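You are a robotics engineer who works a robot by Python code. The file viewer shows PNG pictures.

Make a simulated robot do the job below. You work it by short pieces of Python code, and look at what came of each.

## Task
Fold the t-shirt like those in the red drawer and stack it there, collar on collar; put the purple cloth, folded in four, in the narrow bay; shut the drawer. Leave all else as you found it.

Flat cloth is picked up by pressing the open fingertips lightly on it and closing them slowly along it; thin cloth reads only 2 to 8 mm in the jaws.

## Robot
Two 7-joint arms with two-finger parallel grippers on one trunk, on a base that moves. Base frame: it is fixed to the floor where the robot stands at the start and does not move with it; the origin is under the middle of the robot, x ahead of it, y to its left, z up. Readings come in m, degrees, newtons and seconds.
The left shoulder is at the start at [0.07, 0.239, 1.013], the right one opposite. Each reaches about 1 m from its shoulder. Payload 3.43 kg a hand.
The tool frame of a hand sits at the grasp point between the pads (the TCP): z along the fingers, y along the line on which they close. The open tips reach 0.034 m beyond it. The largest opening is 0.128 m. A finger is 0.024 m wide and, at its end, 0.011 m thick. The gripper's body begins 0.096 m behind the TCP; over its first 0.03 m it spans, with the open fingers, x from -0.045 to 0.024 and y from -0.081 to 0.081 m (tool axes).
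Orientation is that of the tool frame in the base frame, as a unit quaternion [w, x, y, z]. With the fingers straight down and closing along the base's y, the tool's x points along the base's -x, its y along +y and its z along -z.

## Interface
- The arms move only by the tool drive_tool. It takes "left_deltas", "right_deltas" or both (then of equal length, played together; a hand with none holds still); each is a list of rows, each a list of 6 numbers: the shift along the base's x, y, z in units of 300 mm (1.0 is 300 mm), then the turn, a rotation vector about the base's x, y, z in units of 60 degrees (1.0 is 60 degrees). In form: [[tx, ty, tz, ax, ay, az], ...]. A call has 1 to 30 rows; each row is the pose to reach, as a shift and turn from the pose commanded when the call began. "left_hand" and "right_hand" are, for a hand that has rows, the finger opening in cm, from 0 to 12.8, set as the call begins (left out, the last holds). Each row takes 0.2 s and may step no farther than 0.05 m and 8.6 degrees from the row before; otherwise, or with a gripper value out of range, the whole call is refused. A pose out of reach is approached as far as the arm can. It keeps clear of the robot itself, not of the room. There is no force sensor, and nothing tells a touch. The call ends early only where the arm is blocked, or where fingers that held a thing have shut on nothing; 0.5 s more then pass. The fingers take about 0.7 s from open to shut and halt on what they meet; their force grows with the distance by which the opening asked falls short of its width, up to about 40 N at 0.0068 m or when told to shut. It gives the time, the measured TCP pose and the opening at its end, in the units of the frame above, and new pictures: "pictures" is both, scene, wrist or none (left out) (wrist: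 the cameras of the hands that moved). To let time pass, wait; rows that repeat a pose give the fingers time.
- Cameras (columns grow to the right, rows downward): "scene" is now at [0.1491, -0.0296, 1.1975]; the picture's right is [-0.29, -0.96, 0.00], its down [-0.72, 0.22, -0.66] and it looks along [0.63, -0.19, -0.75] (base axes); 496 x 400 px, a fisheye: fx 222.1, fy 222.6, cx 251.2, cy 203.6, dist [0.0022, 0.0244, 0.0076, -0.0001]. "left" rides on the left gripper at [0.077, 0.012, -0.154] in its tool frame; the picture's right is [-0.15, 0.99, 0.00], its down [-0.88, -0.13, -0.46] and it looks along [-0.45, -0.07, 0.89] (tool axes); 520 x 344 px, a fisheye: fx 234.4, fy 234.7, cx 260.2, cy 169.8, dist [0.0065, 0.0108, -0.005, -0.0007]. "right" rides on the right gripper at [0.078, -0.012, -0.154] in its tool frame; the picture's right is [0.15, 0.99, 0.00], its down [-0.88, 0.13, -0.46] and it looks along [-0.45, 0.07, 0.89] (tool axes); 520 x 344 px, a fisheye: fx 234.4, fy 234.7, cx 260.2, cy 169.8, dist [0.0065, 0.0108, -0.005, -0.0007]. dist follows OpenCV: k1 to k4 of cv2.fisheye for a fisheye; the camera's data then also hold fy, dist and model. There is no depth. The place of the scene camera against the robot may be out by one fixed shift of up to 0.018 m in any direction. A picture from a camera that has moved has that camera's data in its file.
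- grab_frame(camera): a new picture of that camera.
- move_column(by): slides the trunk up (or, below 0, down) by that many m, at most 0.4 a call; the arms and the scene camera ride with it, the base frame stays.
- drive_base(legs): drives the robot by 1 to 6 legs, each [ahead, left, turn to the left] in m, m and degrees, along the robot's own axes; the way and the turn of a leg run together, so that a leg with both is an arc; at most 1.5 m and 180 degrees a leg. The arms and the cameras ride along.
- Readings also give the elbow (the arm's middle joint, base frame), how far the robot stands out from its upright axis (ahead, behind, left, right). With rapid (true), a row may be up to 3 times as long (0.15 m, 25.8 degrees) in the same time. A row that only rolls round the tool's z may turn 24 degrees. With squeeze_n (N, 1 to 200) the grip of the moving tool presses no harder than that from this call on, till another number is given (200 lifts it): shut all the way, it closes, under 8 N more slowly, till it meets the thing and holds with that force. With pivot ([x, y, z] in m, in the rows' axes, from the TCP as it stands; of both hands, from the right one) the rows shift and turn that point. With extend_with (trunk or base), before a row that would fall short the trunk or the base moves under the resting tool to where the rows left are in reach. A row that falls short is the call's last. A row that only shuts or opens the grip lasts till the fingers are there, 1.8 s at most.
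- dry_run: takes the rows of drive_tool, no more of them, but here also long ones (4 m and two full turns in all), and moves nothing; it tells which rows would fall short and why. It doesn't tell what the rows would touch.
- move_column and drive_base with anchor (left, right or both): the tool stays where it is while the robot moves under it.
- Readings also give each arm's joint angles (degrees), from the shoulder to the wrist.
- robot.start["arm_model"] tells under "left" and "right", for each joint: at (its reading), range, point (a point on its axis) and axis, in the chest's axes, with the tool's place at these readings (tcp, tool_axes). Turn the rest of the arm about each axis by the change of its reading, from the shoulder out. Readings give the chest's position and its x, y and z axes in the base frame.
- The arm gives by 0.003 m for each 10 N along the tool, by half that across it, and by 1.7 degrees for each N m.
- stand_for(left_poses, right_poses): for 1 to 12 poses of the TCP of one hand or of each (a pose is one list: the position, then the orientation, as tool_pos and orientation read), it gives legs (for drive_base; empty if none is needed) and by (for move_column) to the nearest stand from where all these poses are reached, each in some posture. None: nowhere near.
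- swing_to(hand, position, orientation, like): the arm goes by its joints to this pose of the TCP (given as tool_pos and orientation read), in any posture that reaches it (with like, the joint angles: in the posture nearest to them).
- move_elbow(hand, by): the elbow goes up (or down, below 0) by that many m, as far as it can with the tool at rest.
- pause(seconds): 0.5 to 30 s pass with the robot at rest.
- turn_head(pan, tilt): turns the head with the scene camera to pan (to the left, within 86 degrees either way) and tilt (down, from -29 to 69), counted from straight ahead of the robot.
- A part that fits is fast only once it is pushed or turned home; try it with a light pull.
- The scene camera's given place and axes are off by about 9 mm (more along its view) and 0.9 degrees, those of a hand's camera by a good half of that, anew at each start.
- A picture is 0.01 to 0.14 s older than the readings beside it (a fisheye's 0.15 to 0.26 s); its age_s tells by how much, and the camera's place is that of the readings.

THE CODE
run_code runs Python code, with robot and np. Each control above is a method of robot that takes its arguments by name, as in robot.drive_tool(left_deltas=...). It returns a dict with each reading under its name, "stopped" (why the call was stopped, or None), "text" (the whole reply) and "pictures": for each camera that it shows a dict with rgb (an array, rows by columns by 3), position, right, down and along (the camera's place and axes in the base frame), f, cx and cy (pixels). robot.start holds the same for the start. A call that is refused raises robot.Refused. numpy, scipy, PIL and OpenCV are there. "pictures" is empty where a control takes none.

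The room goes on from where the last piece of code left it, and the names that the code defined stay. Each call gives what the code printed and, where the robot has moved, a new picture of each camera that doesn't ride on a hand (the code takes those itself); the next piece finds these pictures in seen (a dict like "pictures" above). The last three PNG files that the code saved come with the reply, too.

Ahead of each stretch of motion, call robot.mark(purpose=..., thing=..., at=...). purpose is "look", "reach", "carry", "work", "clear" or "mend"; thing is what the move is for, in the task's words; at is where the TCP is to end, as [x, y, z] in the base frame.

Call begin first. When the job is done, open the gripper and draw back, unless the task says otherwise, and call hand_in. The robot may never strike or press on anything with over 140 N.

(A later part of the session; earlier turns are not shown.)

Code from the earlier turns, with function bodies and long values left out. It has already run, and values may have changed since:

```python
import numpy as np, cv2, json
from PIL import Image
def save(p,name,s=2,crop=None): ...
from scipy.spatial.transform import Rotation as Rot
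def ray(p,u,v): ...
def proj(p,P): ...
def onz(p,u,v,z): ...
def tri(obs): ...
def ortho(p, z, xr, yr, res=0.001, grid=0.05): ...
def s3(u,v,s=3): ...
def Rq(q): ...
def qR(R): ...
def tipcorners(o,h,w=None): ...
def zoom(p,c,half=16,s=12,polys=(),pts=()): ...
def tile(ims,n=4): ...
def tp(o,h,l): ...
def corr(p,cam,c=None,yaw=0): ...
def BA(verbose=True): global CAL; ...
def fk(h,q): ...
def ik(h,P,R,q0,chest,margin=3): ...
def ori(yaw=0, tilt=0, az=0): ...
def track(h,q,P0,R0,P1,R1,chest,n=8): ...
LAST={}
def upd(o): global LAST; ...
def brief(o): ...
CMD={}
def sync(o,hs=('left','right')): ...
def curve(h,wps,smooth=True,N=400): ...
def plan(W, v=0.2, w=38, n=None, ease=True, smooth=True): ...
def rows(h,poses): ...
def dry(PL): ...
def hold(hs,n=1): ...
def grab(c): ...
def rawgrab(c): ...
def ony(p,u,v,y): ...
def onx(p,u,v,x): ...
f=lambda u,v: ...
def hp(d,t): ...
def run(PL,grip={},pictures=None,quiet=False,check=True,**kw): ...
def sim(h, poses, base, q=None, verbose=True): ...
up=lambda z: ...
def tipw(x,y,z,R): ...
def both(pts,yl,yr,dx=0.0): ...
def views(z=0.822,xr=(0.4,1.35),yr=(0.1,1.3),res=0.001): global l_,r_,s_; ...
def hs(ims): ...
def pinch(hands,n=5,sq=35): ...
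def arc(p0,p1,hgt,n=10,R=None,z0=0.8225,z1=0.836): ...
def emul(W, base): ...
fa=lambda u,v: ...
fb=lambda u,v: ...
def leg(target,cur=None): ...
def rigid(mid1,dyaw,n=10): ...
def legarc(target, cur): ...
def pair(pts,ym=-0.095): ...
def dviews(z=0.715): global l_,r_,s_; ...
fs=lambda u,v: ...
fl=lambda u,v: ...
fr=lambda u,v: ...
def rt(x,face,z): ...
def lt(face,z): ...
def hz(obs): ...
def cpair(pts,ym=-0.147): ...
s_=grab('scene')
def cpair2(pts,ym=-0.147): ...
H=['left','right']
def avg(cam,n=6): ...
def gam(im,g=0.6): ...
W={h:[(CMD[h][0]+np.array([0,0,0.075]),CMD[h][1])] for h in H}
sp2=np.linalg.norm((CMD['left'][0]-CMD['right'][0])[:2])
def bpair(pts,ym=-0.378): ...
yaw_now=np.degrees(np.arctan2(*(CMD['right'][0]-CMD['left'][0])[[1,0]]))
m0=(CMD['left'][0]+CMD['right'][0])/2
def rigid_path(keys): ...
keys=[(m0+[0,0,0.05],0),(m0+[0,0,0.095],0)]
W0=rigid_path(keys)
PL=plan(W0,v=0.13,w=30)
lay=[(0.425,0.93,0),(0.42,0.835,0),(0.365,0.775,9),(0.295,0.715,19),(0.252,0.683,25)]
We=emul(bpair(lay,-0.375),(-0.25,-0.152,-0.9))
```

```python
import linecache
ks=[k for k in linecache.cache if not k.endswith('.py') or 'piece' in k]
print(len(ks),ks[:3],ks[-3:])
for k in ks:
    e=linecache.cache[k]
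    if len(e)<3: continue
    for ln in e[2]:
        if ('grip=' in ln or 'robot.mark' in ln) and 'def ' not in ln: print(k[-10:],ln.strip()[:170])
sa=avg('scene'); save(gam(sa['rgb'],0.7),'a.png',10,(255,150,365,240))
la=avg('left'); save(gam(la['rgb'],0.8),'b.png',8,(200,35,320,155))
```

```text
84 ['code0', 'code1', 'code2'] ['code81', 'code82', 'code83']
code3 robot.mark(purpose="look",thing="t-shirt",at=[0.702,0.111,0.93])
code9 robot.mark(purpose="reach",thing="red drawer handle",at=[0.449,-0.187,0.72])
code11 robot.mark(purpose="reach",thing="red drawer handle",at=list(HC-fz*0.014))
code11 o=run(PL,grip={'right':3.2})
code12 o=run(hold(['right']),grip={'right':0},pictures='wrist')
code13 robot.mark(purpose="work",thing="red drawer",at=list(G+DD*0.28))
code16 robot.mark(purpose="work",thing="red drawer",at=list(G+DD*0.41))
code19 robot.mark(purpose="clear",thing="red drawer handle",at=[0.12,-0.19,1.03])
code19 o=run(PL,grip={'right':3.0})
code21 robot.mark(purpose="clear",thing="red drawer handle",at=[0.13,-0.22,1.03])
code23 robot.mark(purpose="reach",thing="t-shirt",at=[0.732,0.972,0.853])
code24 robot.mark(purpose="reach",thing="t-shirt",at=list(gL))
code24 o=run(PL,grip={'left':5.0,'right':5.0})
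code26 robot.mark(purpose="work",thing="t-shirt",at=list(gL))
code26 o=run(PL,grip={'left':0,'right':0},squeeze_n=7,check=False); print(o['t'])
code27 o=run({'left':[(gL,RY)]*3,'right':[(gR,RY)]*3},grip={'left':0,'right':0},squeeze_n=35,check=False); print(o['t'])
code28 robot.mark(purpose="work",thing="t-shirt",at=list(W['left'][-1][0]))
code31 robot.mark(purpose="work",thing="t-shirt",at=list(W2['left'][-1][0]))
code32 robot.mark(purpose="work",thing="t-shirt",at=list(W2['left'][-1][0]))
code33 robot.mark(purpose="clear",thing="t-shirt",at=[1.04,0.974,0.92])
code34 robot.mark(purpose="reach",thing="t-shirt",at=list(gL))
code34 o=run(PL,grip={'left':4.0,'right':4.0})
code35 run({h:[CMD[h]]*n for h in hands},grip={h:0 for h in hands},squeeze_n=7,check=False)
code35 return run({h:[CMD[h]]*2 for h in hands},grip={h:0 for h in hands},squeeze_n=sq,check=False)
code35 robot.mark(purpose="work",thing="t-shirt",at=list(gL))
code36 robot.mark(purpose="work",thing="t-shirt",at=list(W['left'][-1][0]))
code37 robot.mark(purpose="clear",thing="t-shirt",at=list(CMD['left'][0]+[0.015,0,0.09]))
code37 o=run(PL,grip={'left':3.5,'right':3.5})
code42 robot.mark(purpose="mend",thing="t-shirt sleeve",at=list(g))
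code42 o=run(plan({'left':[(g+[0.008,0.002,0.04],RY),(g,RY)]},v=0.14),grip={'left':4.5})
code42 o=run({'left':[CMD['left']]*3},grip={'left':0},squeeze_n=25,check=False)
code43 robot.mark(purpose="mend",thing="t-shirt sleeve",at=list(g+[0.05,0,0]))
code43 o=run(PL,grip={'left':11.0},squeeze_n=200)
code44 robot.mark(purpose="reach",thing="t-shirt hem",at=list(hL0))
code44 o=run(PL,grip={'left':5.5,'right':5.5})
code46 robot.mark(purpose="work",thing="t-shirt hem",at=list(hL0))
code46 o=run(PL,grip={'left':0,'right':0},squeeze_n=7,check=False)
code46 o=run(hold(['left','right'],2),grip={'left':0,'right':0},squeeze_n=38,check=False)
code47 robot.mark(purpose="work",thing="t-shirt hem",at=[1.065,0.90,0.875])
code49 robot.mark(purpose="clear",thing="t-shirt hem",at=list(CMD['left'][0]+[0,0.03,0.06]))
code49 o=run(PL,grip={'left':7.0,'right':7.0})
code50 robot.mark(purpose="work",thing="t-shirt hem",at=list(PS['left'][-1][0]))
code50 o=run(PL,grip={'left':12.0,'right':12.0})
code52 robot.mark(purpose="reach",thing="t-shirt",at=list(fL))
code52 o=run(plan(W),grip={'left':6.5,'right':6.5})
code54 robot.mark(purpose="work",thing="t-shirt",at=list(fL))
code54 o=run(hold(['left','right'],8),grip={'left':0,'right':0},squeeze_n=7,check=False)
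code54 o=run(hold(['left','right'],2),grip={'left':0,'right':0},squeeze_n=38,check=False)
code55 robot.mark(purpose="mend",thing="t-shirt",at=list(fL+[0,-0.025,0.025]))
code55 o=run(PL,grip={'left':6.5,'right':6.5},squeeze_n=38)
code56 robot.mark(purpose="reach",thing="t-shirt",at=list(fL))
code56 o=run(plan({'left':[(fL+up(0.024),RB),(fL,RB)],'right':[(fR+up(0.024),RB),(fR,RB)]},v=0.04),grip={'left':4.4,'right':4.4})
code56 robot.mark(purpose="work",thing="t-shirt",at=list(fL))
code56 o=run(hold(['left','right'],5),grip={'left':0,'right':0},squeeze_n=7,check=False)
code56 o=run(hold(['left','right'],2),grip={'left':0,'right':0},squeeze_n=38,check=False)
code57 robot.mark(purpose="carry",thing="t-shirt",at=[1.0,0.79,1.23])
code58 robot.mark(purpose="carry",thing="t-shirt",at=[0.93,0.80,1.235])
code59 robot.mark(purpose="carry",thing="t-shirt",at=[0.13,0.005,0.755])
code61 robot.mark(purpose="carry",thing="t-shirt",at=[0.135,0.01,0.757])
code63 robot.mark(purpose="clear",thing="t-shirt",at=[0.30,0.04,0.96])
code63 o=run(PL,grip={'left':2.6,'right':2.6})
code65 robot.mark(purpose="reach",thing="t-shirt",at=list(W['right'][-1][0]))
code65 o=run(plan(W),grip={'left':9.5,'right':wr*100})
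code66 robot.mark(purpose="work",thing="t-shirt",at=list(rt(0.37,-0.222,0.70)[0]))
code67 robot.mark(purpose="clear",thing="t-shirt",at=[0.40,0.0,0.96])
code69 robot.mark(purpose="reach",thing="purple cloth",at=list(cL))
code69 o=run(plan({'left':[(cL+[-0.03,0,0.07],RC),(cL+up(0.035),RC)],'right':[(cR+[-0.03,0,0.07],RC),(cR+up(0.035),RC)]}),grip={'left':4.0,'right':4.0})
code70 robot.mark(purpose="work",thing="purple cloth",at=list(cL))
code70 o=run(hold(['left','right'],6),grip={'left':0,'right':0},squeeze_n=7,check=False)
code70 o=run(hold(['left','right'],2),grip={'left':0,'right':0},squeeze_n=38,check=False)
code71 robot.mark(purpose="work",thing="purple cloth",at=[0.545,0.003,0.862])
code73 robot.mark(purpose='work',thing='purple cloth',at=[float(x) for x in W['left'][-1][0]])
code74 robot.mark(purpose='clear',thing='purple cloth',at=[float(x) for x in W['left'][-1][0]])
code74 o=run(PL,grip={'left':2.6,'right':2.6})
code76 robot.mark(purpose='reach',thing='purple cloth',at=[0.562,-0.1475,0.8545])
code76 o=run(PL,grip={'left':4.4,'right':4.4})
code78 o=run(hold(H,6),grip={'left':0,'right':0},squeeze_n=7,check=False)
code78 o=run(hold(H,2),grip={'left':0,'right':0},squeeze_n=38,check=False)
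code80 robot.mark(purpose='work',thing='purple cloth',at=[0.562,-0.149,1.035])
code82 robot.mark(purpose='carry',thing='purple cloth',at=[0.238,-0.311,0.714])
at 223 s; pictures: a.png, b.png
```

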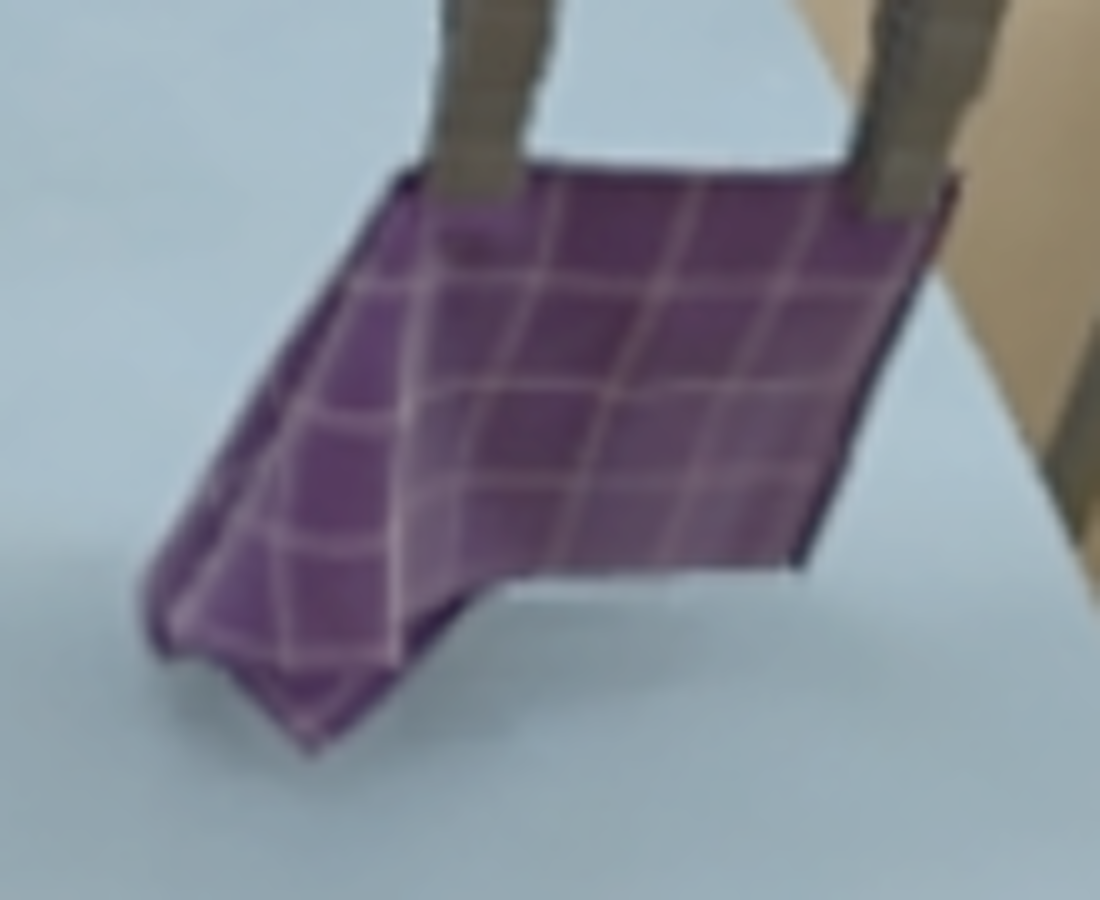

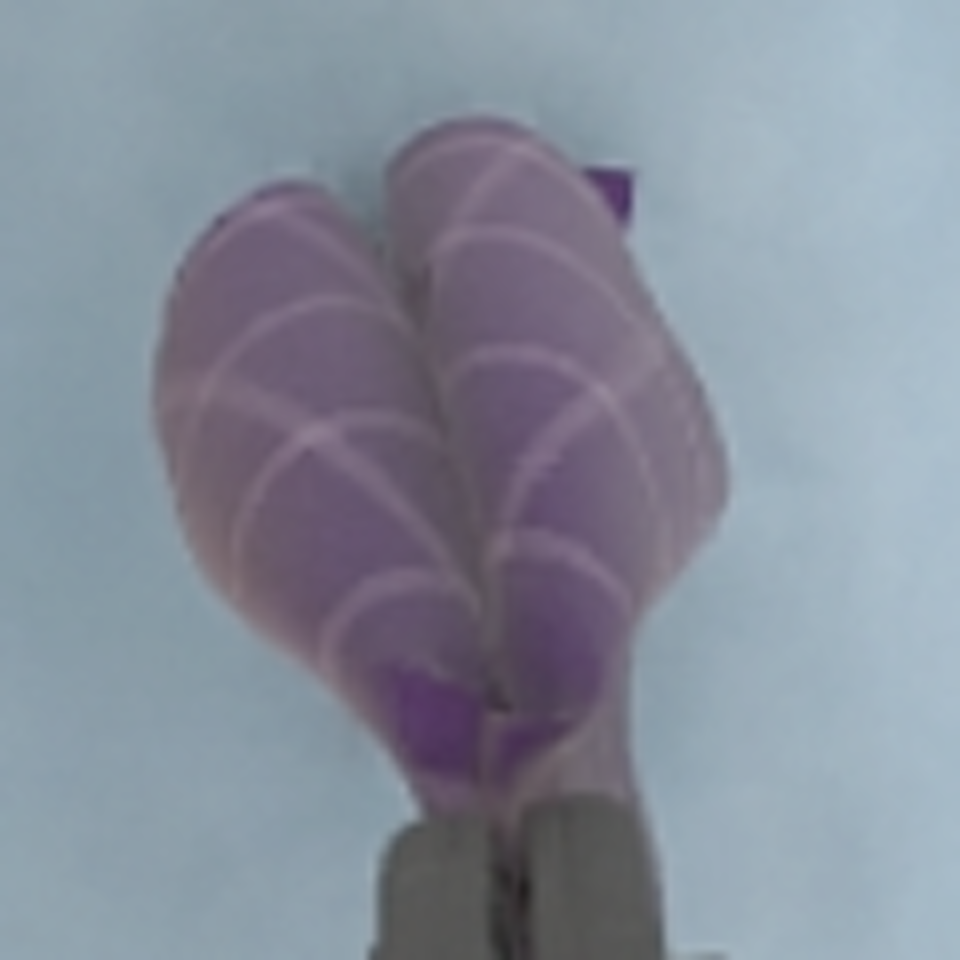

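```python
YM=-0.24
Wa={'left':[(np.array([0.625,-0.27,1.085]),ori(-82)),(np.array([0.57,-0.13,1.07]),ori(-50)),(np.array([0.52,-0.03,1.0]),ori(-20))],
    'right':[(np.array([0.632,-0.43,1.08]),ori(-264,2,0)),tipw(0.60,-0.35,1.13,ori(-225,15,0)),tipw(0.56,YM,1.19,ori(-180,30,0))]}
Wb={'left':[Wa['left'][-1],Wa['left'][-1],(np.array([0.55,YM+0.08,0.93]),ori(-5)),(np.array([0.56,YM,0.853]),ori(0)),(np.array([0.50,YM,1.02]),ori(0)),(np.array([0.477,YM,1.02]),ori(0)),tipw(0.477,YM+0.17,0.836,ori(0,25,-90))],
    'right':[tipw(0.60,YM,1.12,ori(-180,28,0)),tipw(0.70,YM,1.03,ori(-180,22,0)),tipw(0.77,YM,0.98,ori(-180,15,0)),tipw(0.77,YM,0.98,ori(-180,15,0)),tipw(0.79,YM,0.986,ori(-180,0,0)),tipw(0.777,YM,0.986,ori(-180,0,0)),tipw(0.777,YM+0.17,0.836,ori(-180,25,-90))]}
PLa=plan(Wa,v=0.16,w=35); dry(PLa)
for k in range(3,8):
    dry(plan({h:Wa[h]+Wb[h][:k] for h in H},v=0.2,n=30))
am=robot.start['arm_model']
print([j['range'] for j in am['right']['joints']] if 'joints' in am['right'] else am['right'].keys())
```

```text
DRY 16 every row is in reach
DRY 30 every row is in reach
DRY 30 every row is in reach
DRY 30 right hand would fall short: row 30 (row 30: the arm is stretched; short by 0.005 m and 1.0 degrees; no clear posture reaches the last pose from here; it does with the base 0.141 m ahead and -0.141 to the left and the trunk moved by -0.15; with extend_with the robot looks for a place from which the rows are in reach)
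DRY 30 left hand would fall short: row 29 (row 29: the arm would meet the other arm; short by 0.012 m and 0.0 degrees; another posture of the arm reaches the last pose; with extend_with the robot looks for a place from which the rows are in reach)
DRY 30 right hand would fall short: row 25, 26, 27, 28, 29, 30 (row 25: the arm would meet the other arm; short by 0.023 m and 7.0 degrees; no clear posture reaches the last pose from here; it does with the base 0.2 m ahead and 0.0 to the left; with extend_with the robot looks for a place from which the rows are in reach)
dict_keys(['at', 'range', 'point', 'axis', 'slides', 'tcp', 'tool_axes'])
at 223 s; pictures: scene
```

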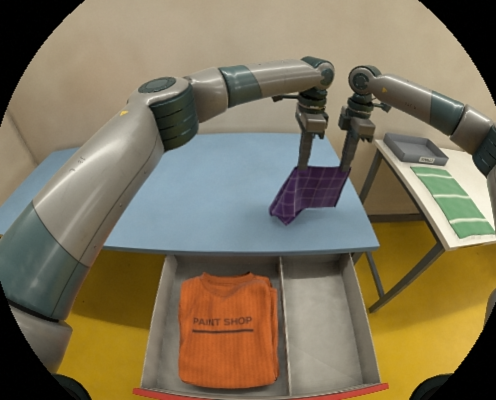

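```python
print(am['right']['range'],am['left']['range'])
print({k:LAST[k] for k in LAST if 'stand' in k or 'elbow' in k})
def quiet_dry(PL):
    n=len(next(iter(PL.values()))); idx=np.unique(np.linspace(0,n-1,min(n,30)).round().astype(int))
    try: return robot.dry_run(**{h+'_deltas':rows(h,[PL[h][i] for i in idx]) for h in PL})['text'][:150]
    except robot.Refused as e: return 'REF '+str(e)[:100]
def seq(y0,dy,tl,tr,fw=0):
    az=-90 if dy>0 else 90
    RR=lambda t:Rot.from_rotvec([-np.radians(t)*np.sign(dy),0,0])*ori(-180,fw,0)
    return {'left':[(np.array([0.56,y0,0.853]),ori(0)),tipw(0.477,y0,0.986,ori(0)),tipw(0.477,y0+dy/2,0.90,ori(0,tl/2,az)),tipw(0.477,y0+dy,0.833,ori(0,tl,az))],
            'right':[tipw(0.77,y0,0.98,ori(-180,15,0)),tipw(0.777,y0,0.986,RR(0)),tipw(0.777,y0+dy/2,0.90,RR(tr/2)),tipw(0.777,y0+dy,0.833,RR(tr))]}
for b in [(-0.04,-0.152,-0.9),(0.02,-0.152,-0.9),(0.0,-0.152,12),(0.0,-0.2,20)]:
    for y0,dy,tl,tr,fw in [(-0.24,0.17,25,10,0),(-0.24,0.17,25,10,10),(-0.07,-0.17,10,25,0),(-0.07,-0.17,10,25,10),(-0.15,-0.17,0,20,5)]:
        We=emul(seq(y0,dy,tl,tr,fw),b)
        print(b,(y0,dy,tl,tr,fw),quiet_dry(plan({h:Wa[h]+We[h] for h in H},v=0.2,n=30)))
```

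```text
[[-66.0, 170.0], [-23.0, 147.0], [-147.0, 147.0], [2.0, 144.0], [-164.0, 164.0], [-115.0, 115.0], [-172.0, 172.0]] [[-66.0, 170.0], [-23.0, 147.0], [-147.0, 147.0], [2.0, 144.0], [-164.0, 164.0], [-115.0, 115.0], [-172.0, 172.0]]
{'left_elbow': [0.446, -0.022, 1.264], 'right_elbow': [0.367, -0.648, 1.27], 'stands out': [0.74, 0.3, 0.31, 0.57]}
(-0.04, -0.152, -0.9) (-0.24, 0.17, 25, 10, 0) right hand would fall short: row 25, 26, 27, 28, 29, 30 (row 25: the arm is stretched; short by 0.02 m and 1.0 degrees; no clear posture reaches the l
(-0.04, -0.152, -0.9) (-0.24, 0.17, 25, 10, 10) right hand would fall short: row 28, 29, 30 (row 28: the arm is stretched; short by 0.009 m and 0.0 degrees; no clear posture reaches the last pose fr
(-0.04, -0.152, -0.9) (-0.07, -0.17, 10, 25, 0) left hand would fall short: row 25 (row 25: the arm would meet the other arm; short by 0.01 m and 0.0 degrees; another posture of the arm reaches the 
(-0.04, -0.152, -0.9) (-0.07, -0.17, 10, 25, 10) every row is in reach
(-0.04, -0.152, -0.9) (-0.15, -0.17, 0, 20, 5) every row is in reach
(0.02, -0.152, -0.9) (-0.24, 0.17, 25, 10, 0) right hand would fall short: row 29, 30 (row 29: joint 2 at its end (1 is at the shoulder); short by 0.02 m and 1.0 degrees; no clear posture reaches 
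(0.02, -0.152, -0.9) (-0.24, 0.17, 25, 10, 10) every row is in reach
(0.02, -0.152, -0.9) (-0.07, -0.17, 10, 25, 0) every row is in reach
(0.02, -0.152, -0.9) (-0.07, -0.17, 10, 25, 10) every row is in reach
(0.02, -0.152, -0.9) (-0.15, -0.17, 0, 20, 5) every row is in reach
(0.0, -0.152, 12) (-0.24, 0.17, 25, 10, 0) every row is in reach
(0.0, -0.152, 12) (-0.24, 0.17, 25, 10, 10) every row is in reach
(0.0, -0.152, 12) (-0.07, -0.17, 10, 25, 0) every row is in reach
(0.0, -0.152, 12) (-0.07, -0.17, 10, 25, 10) every row is in reach
(0.0, -0.152, 12) (-0.15, -0.17, 0, 20, 5) every row is in reach
(0.0, -0.2, 20) (-0.24, 0.17, 25, 10, 0) every row is in reach
(0.0, -0.2, 20) (-0.24, 0.17, 25, 10, 10) every row is in reach
(0.0, -0.2, 20) (-0.07, -0.17, 10, 25, 0) every row is in reach
(0.0, -0.2, 20) (-0.07, -0.17, 10, 25, 10) every row is in reach
(0.0, -0.2, 20) (-0.15, -0.17, 0, 20, 5) every row is in reach
at 223 s; pictures: scene
```

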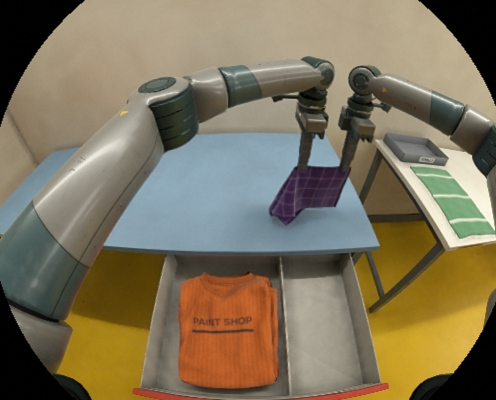

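```python
YM=-0.15
Wa={'left':[(np.array([0.625,-0.265,1.085]),ori(-82)),(np.array([0.57,-0.08,1.07]),ori(-48)),(np.array([0.52,0.06,1.0]),ori(-20))],
    'right':[(np.array([0.632,-0.43,1.08]),ori(-264,2,0)),tipw(0.605,-0.32,1.135,ori(-225,15,0)),tipw(0.565,YM,1.19,ori(-180,30,0))]}
PL=plan(Wa,v=0.16,w=35)
PL={h:[CMD[h]]*2+PL[h] for h in PL}
robot.mark(purpose='mend',thing='purple cloth',at=[float(x) for x in Wa['right'][-1][0]])
o=run(PL,grip={'left':4.0})
views(0.823,(0.4,0.9),(-0.45,0.15),0.0007)
```

```text
left pos [0.5199, 0.0609, 0.9993] err mm [-0.1  0.9 -0.7] ang [0.  0.1 0.1] w 0.0401 q [98.2, 44.6, -96.3, 113.1, 94.9, -87.2, 48.9] chest z 1.2083
right pos [0.5474, -0.1503, 1.2194] err mm [-0.6 -0.3 -0. ] ang [0.2 0.2 0.1] w 0.0019 q [116.6, 16.9, -87.0, 107.5, -92.6, 92.4, 89.9] chest z 1.2083
at 229 s; pictures: scene, s.png, o2.png, lr.png
```

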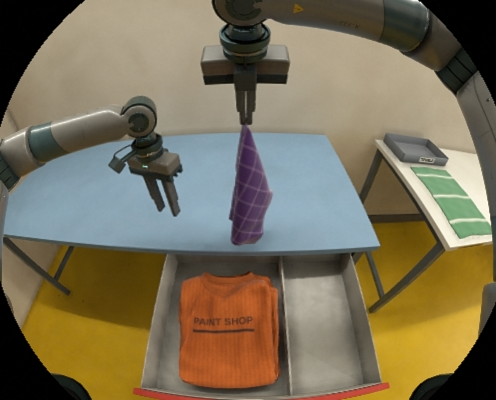

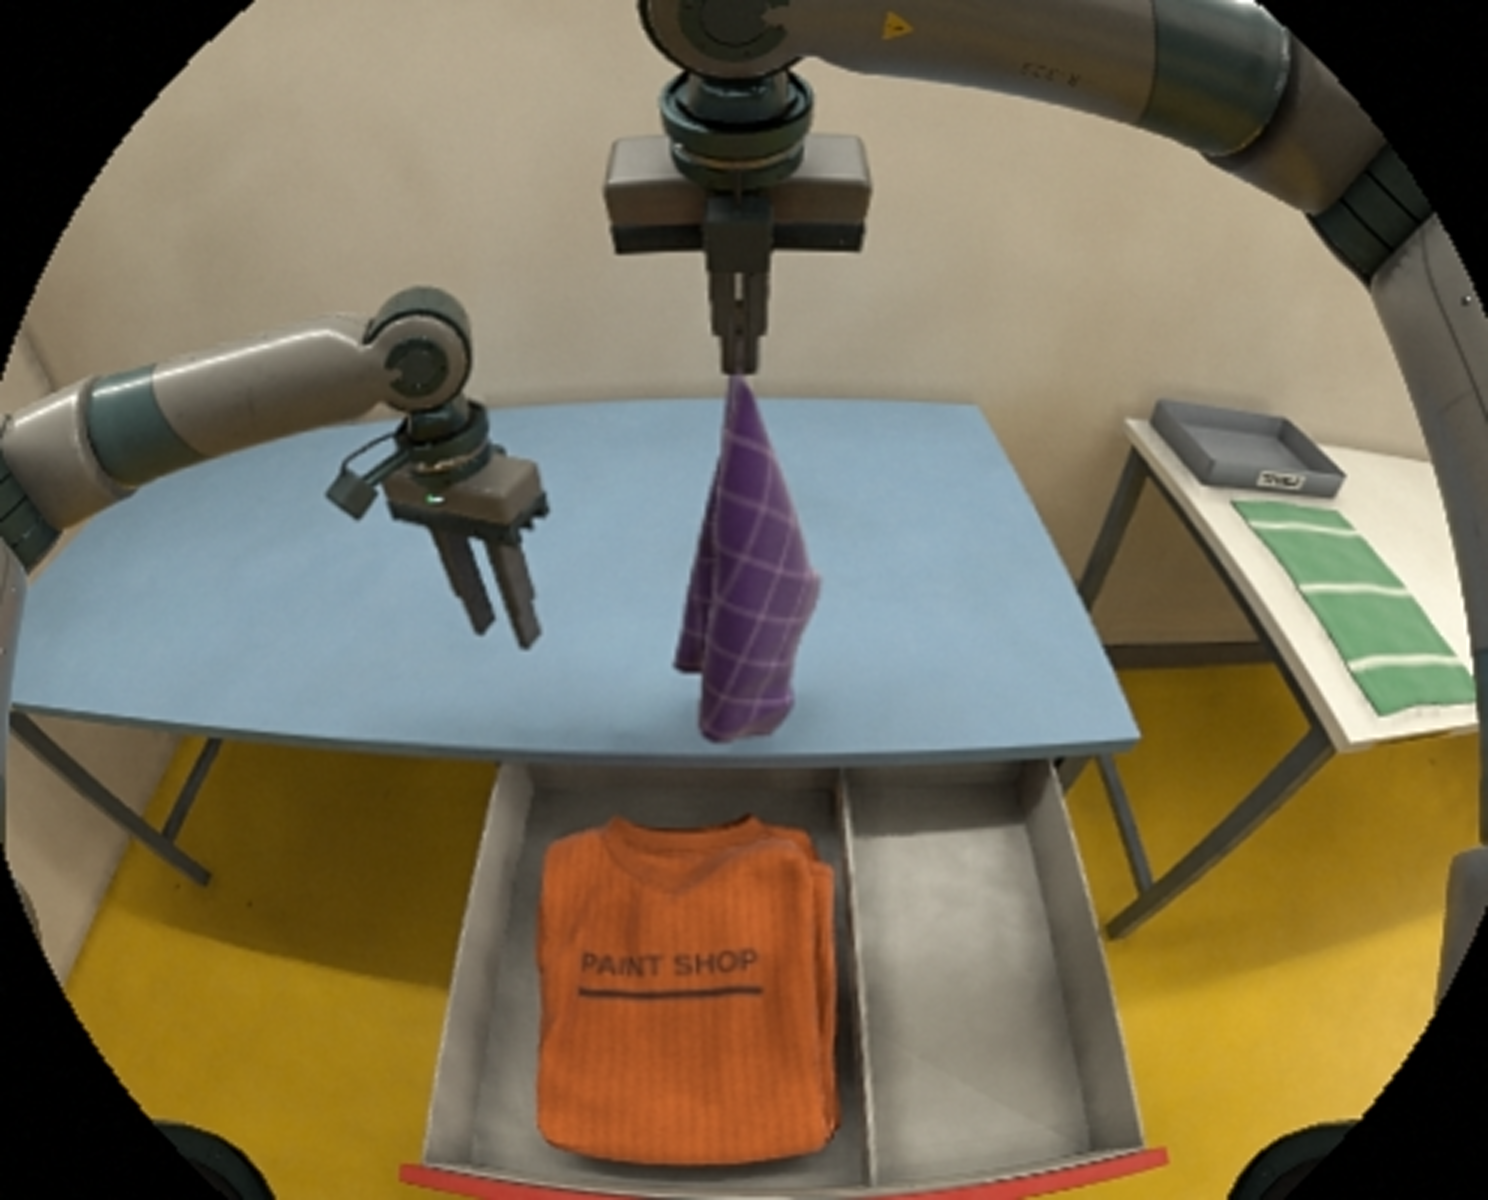

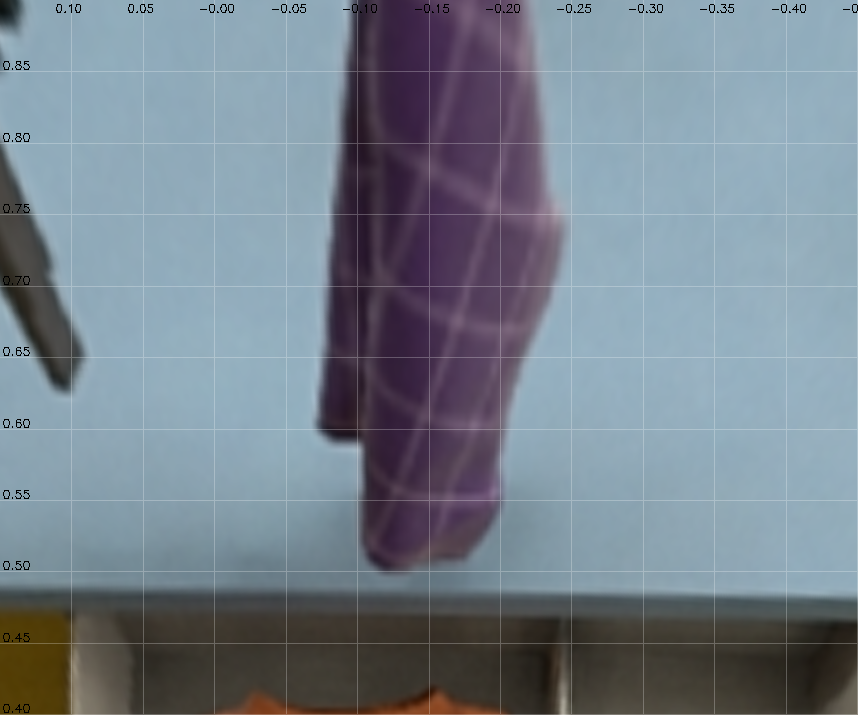

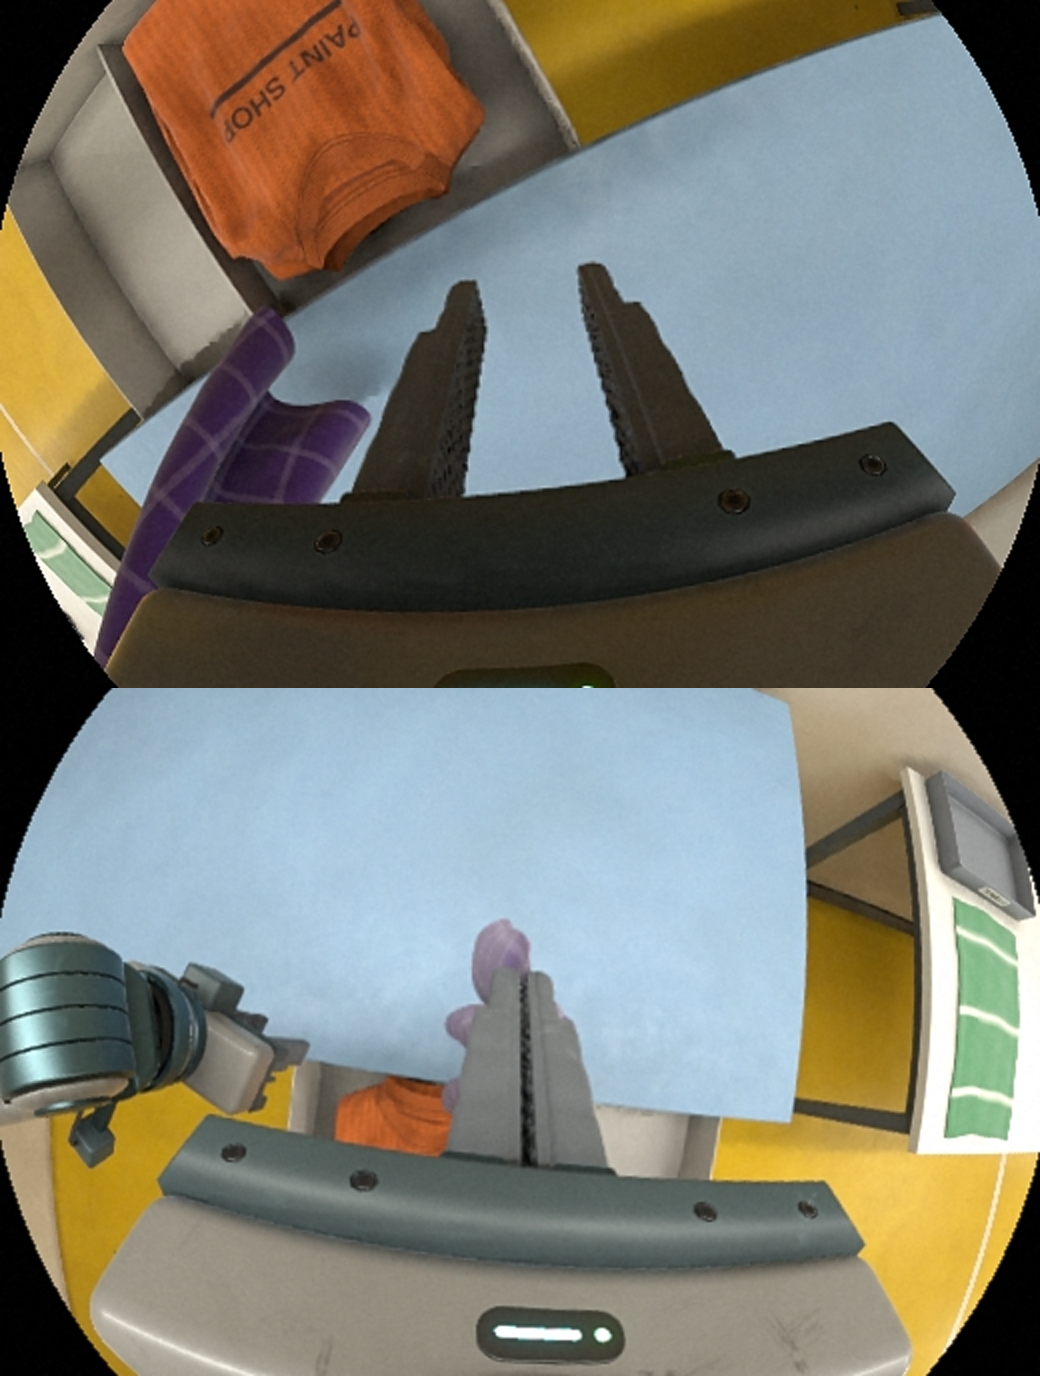

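```python
sa=avg('scene',10); save(gam(sa['rgb'],0.7),'a.png',9,(205,112,295,255))
la=avg('left',10); save(gam(la['rgb'],0.6),'b.png',6,(35,135,205,344))
ra=avg('right',10); save(ra['rgb'],'c.png',9,(205,100,305,230))
```

```text
at 232 s; pictures: a.png, b.png, c.png
```

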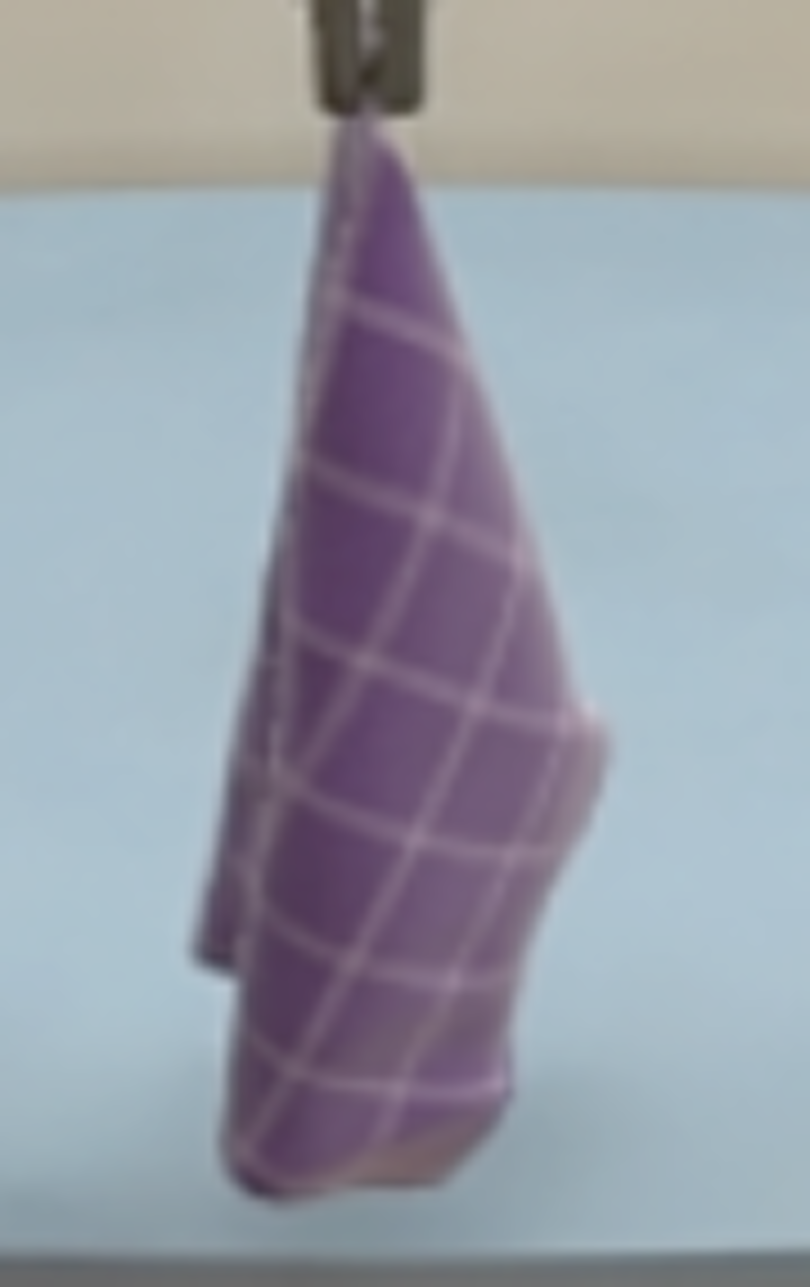

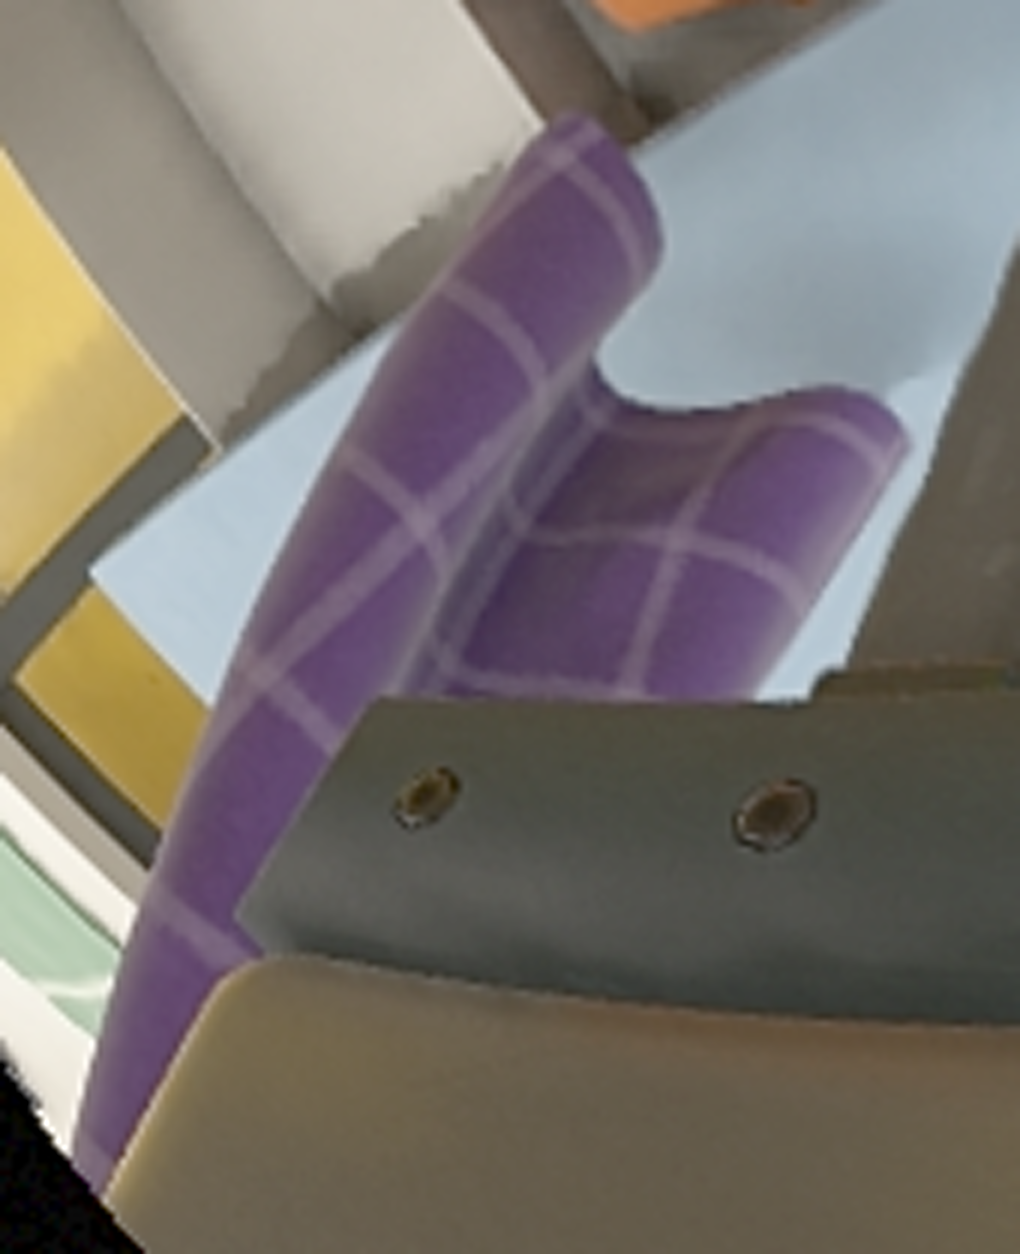

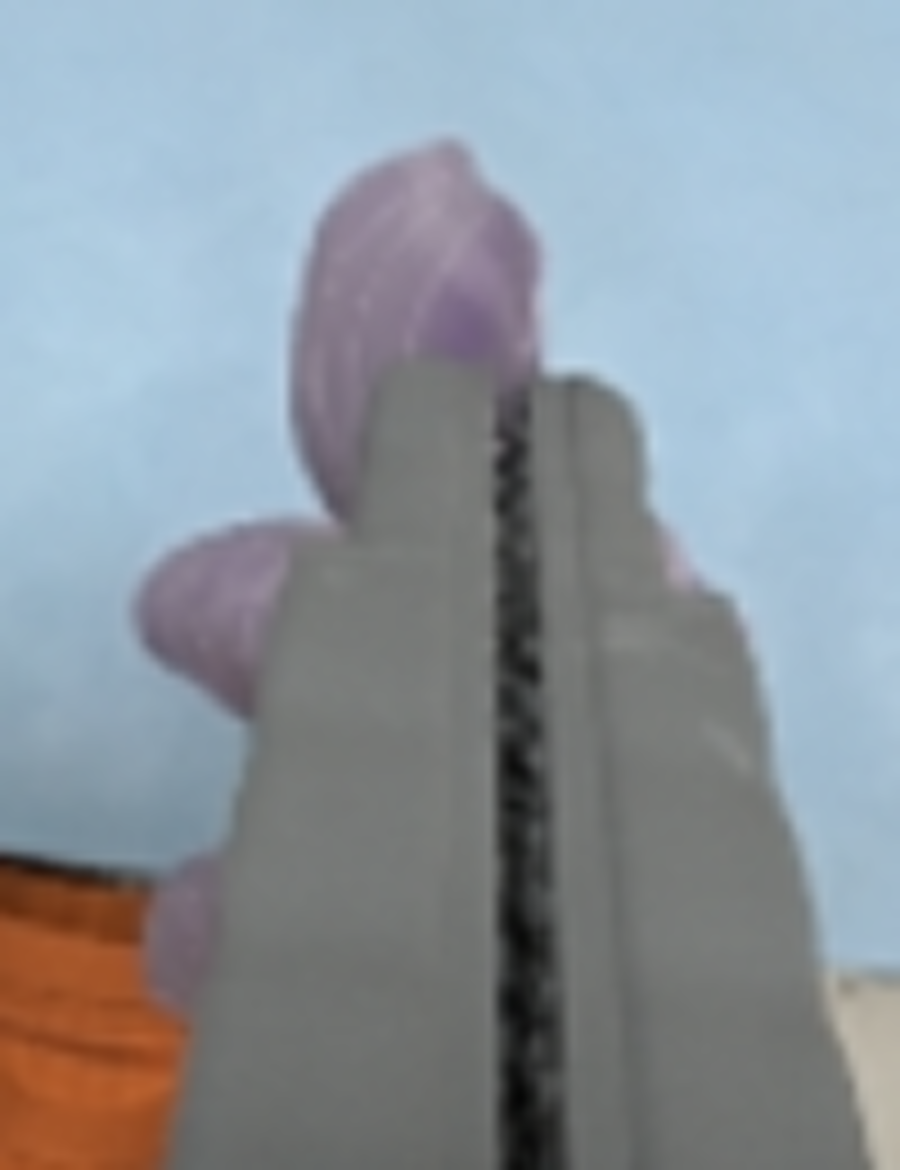

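```python
W={'left':[(np.array([0.53,0.045,0.995]),ori(-32)),(np.array([0.55,0.0,0.98]),ori(-52)),(np.array([0.57,-0.06,0.96]),ori(-68)),(np.array([0.58,-0.10,0.945]),ori(-75))],
   'right':[tipw(0.595,-0.175,1.16,ori(-180,27,0)),tipw(0.625,-0.265,1.085,ori(-178,22,0)),tipw(0.648,-0.35,1.01,ori(-174,17,0)),tipw(0.66,-0.395,0.96,ori(-170,14,0))]}
robot.mark(purpose='mend',thing='purple cloth',at=[float(x) for x in W['right'][-1][0]])
o=run(plan(W,v=0.12))
views(0.823,(0.4,0.9),(-0.55,0.05),0.0007)
```

```text
left pos [0.5805, -0.1007, 0.9451] err mm [ 0.5 -0.7  0.1] ang [ 0.1 -0.1  0.3] w 0.0401 q [92.0, 21.5, -96.8, 94.2, 91.0, -83.8, -1.5] chest z 1.2097
right pos [0.6518, -0.3948, 0.9928] err mm [ 0.   0.2 -0.2] ang [-0.  -0.3 -0.1] w 0.0019 q [96.3, 40.9, -97.3, 97.2, -97.8, 78.2, 46.9] chest z 1.2097
at 236 s; pictures: scene, s.png, o2.png, lr.png
```

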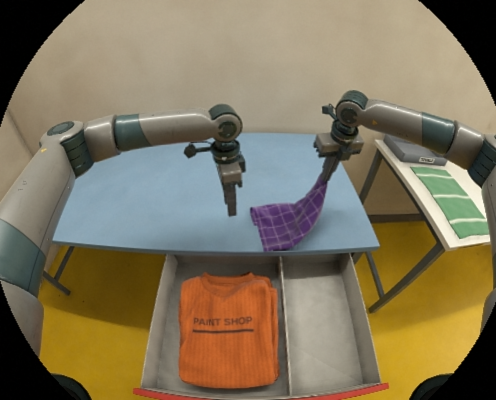

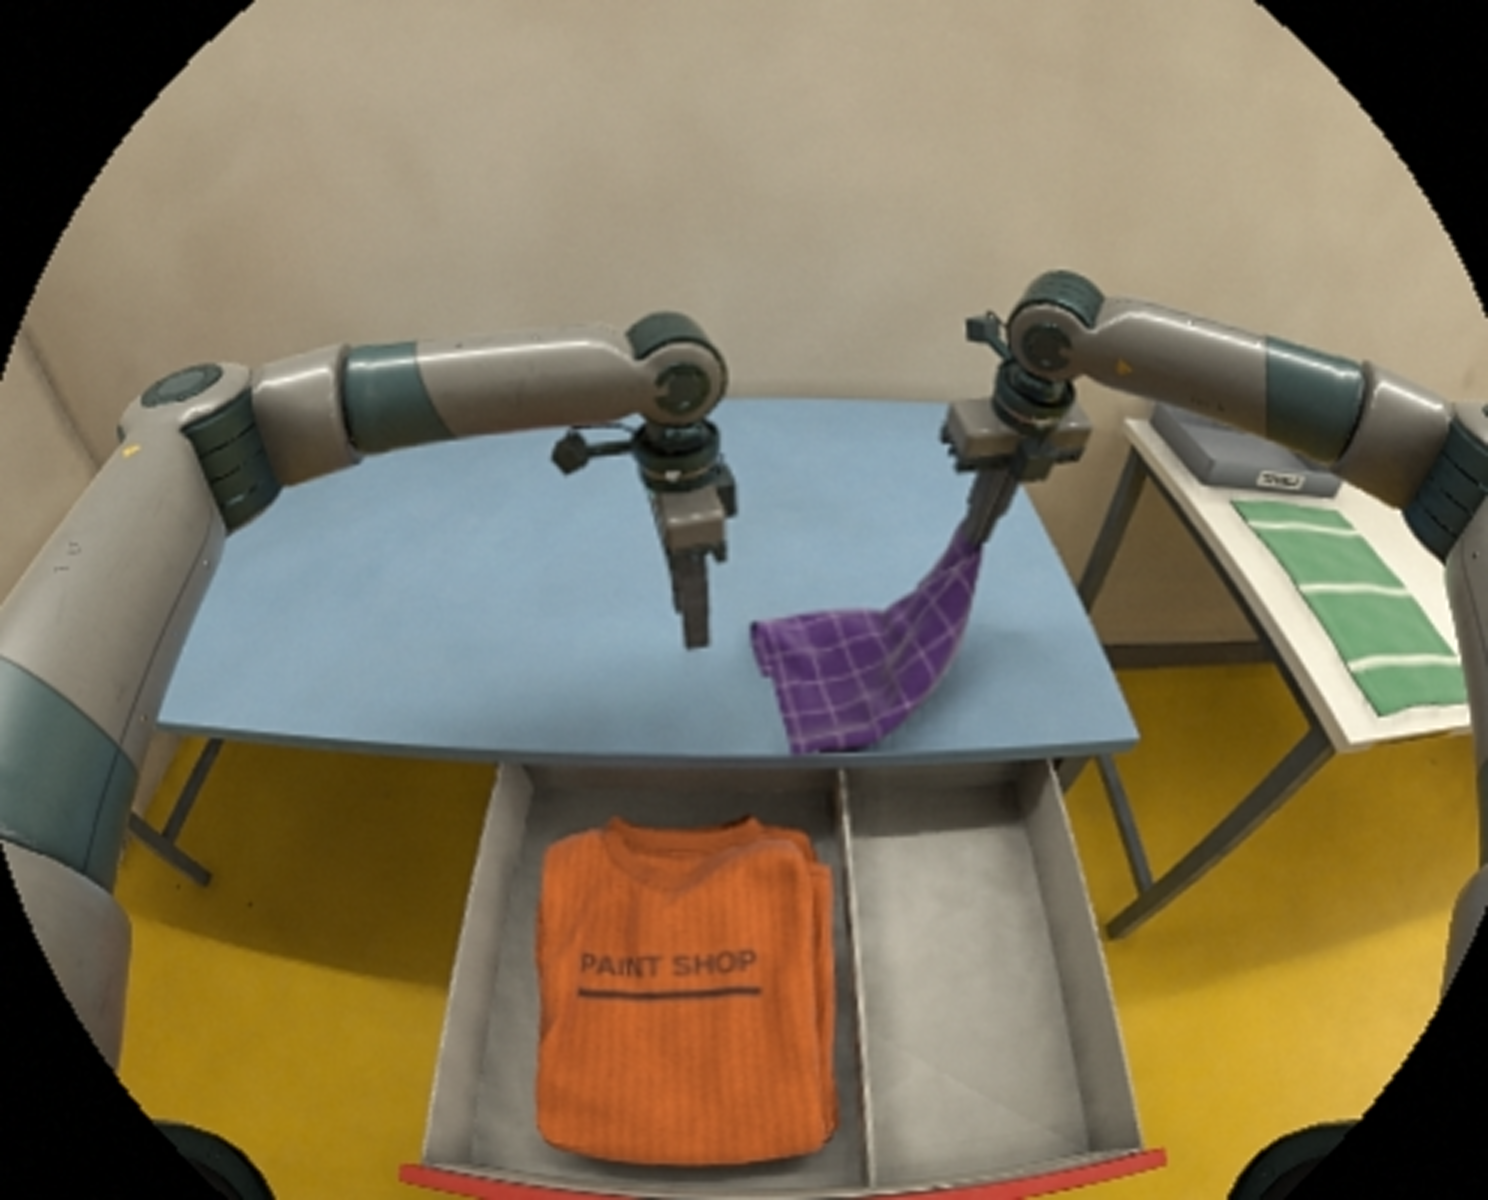

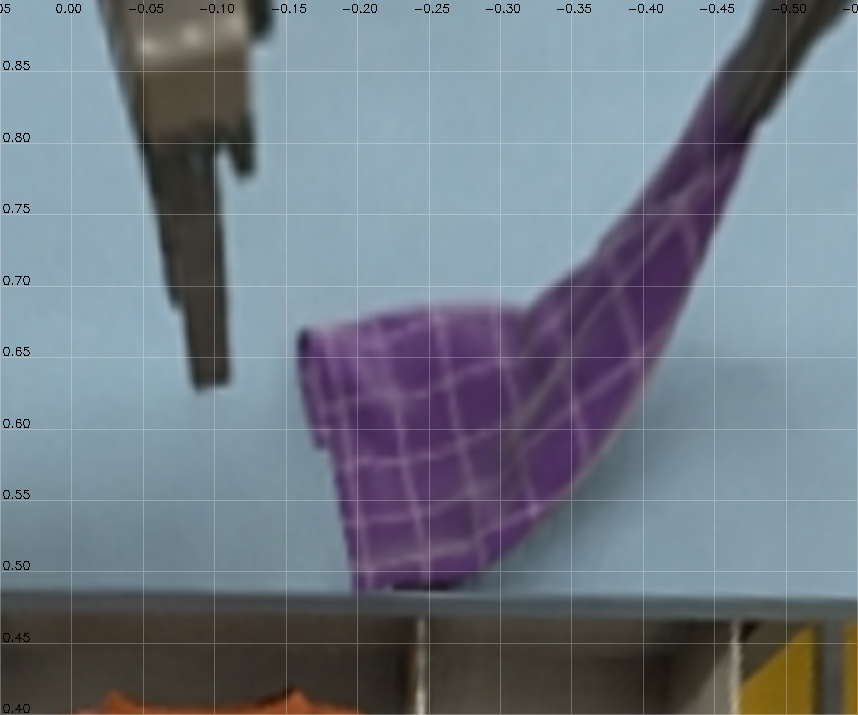

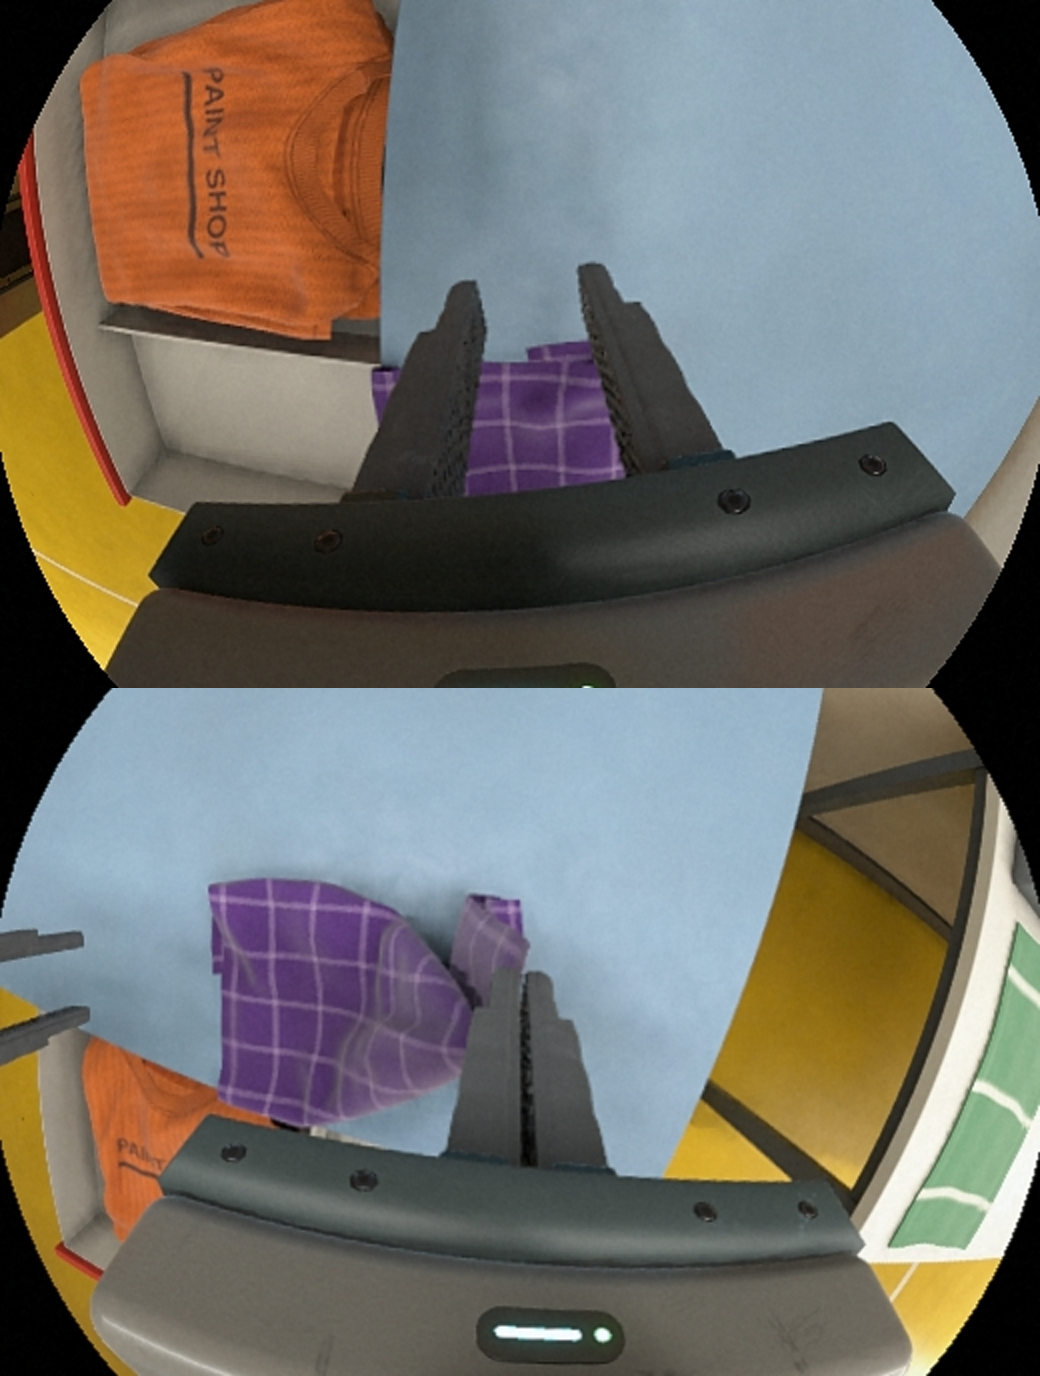

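```python
sa=avg('scene',8); la=avg('left',8); ra=avg('right',8)
Image.fromarray(gam(ortho(ra,0.822,(0.45,0.75),(-0.45,-0.12),0.00035),0.85)).save('a.png')
Image.fromarray(gam(ortho(la,0.822,(0.45,0.75),(-0.45,-0.12),0.00035),0.7)).save('b.png')
save(gam(sa['rgb'],0.7),'c.png',11,(243,172,335,258))
```

```text
at 236 s; pictures: a.png, b.png, c.png
```

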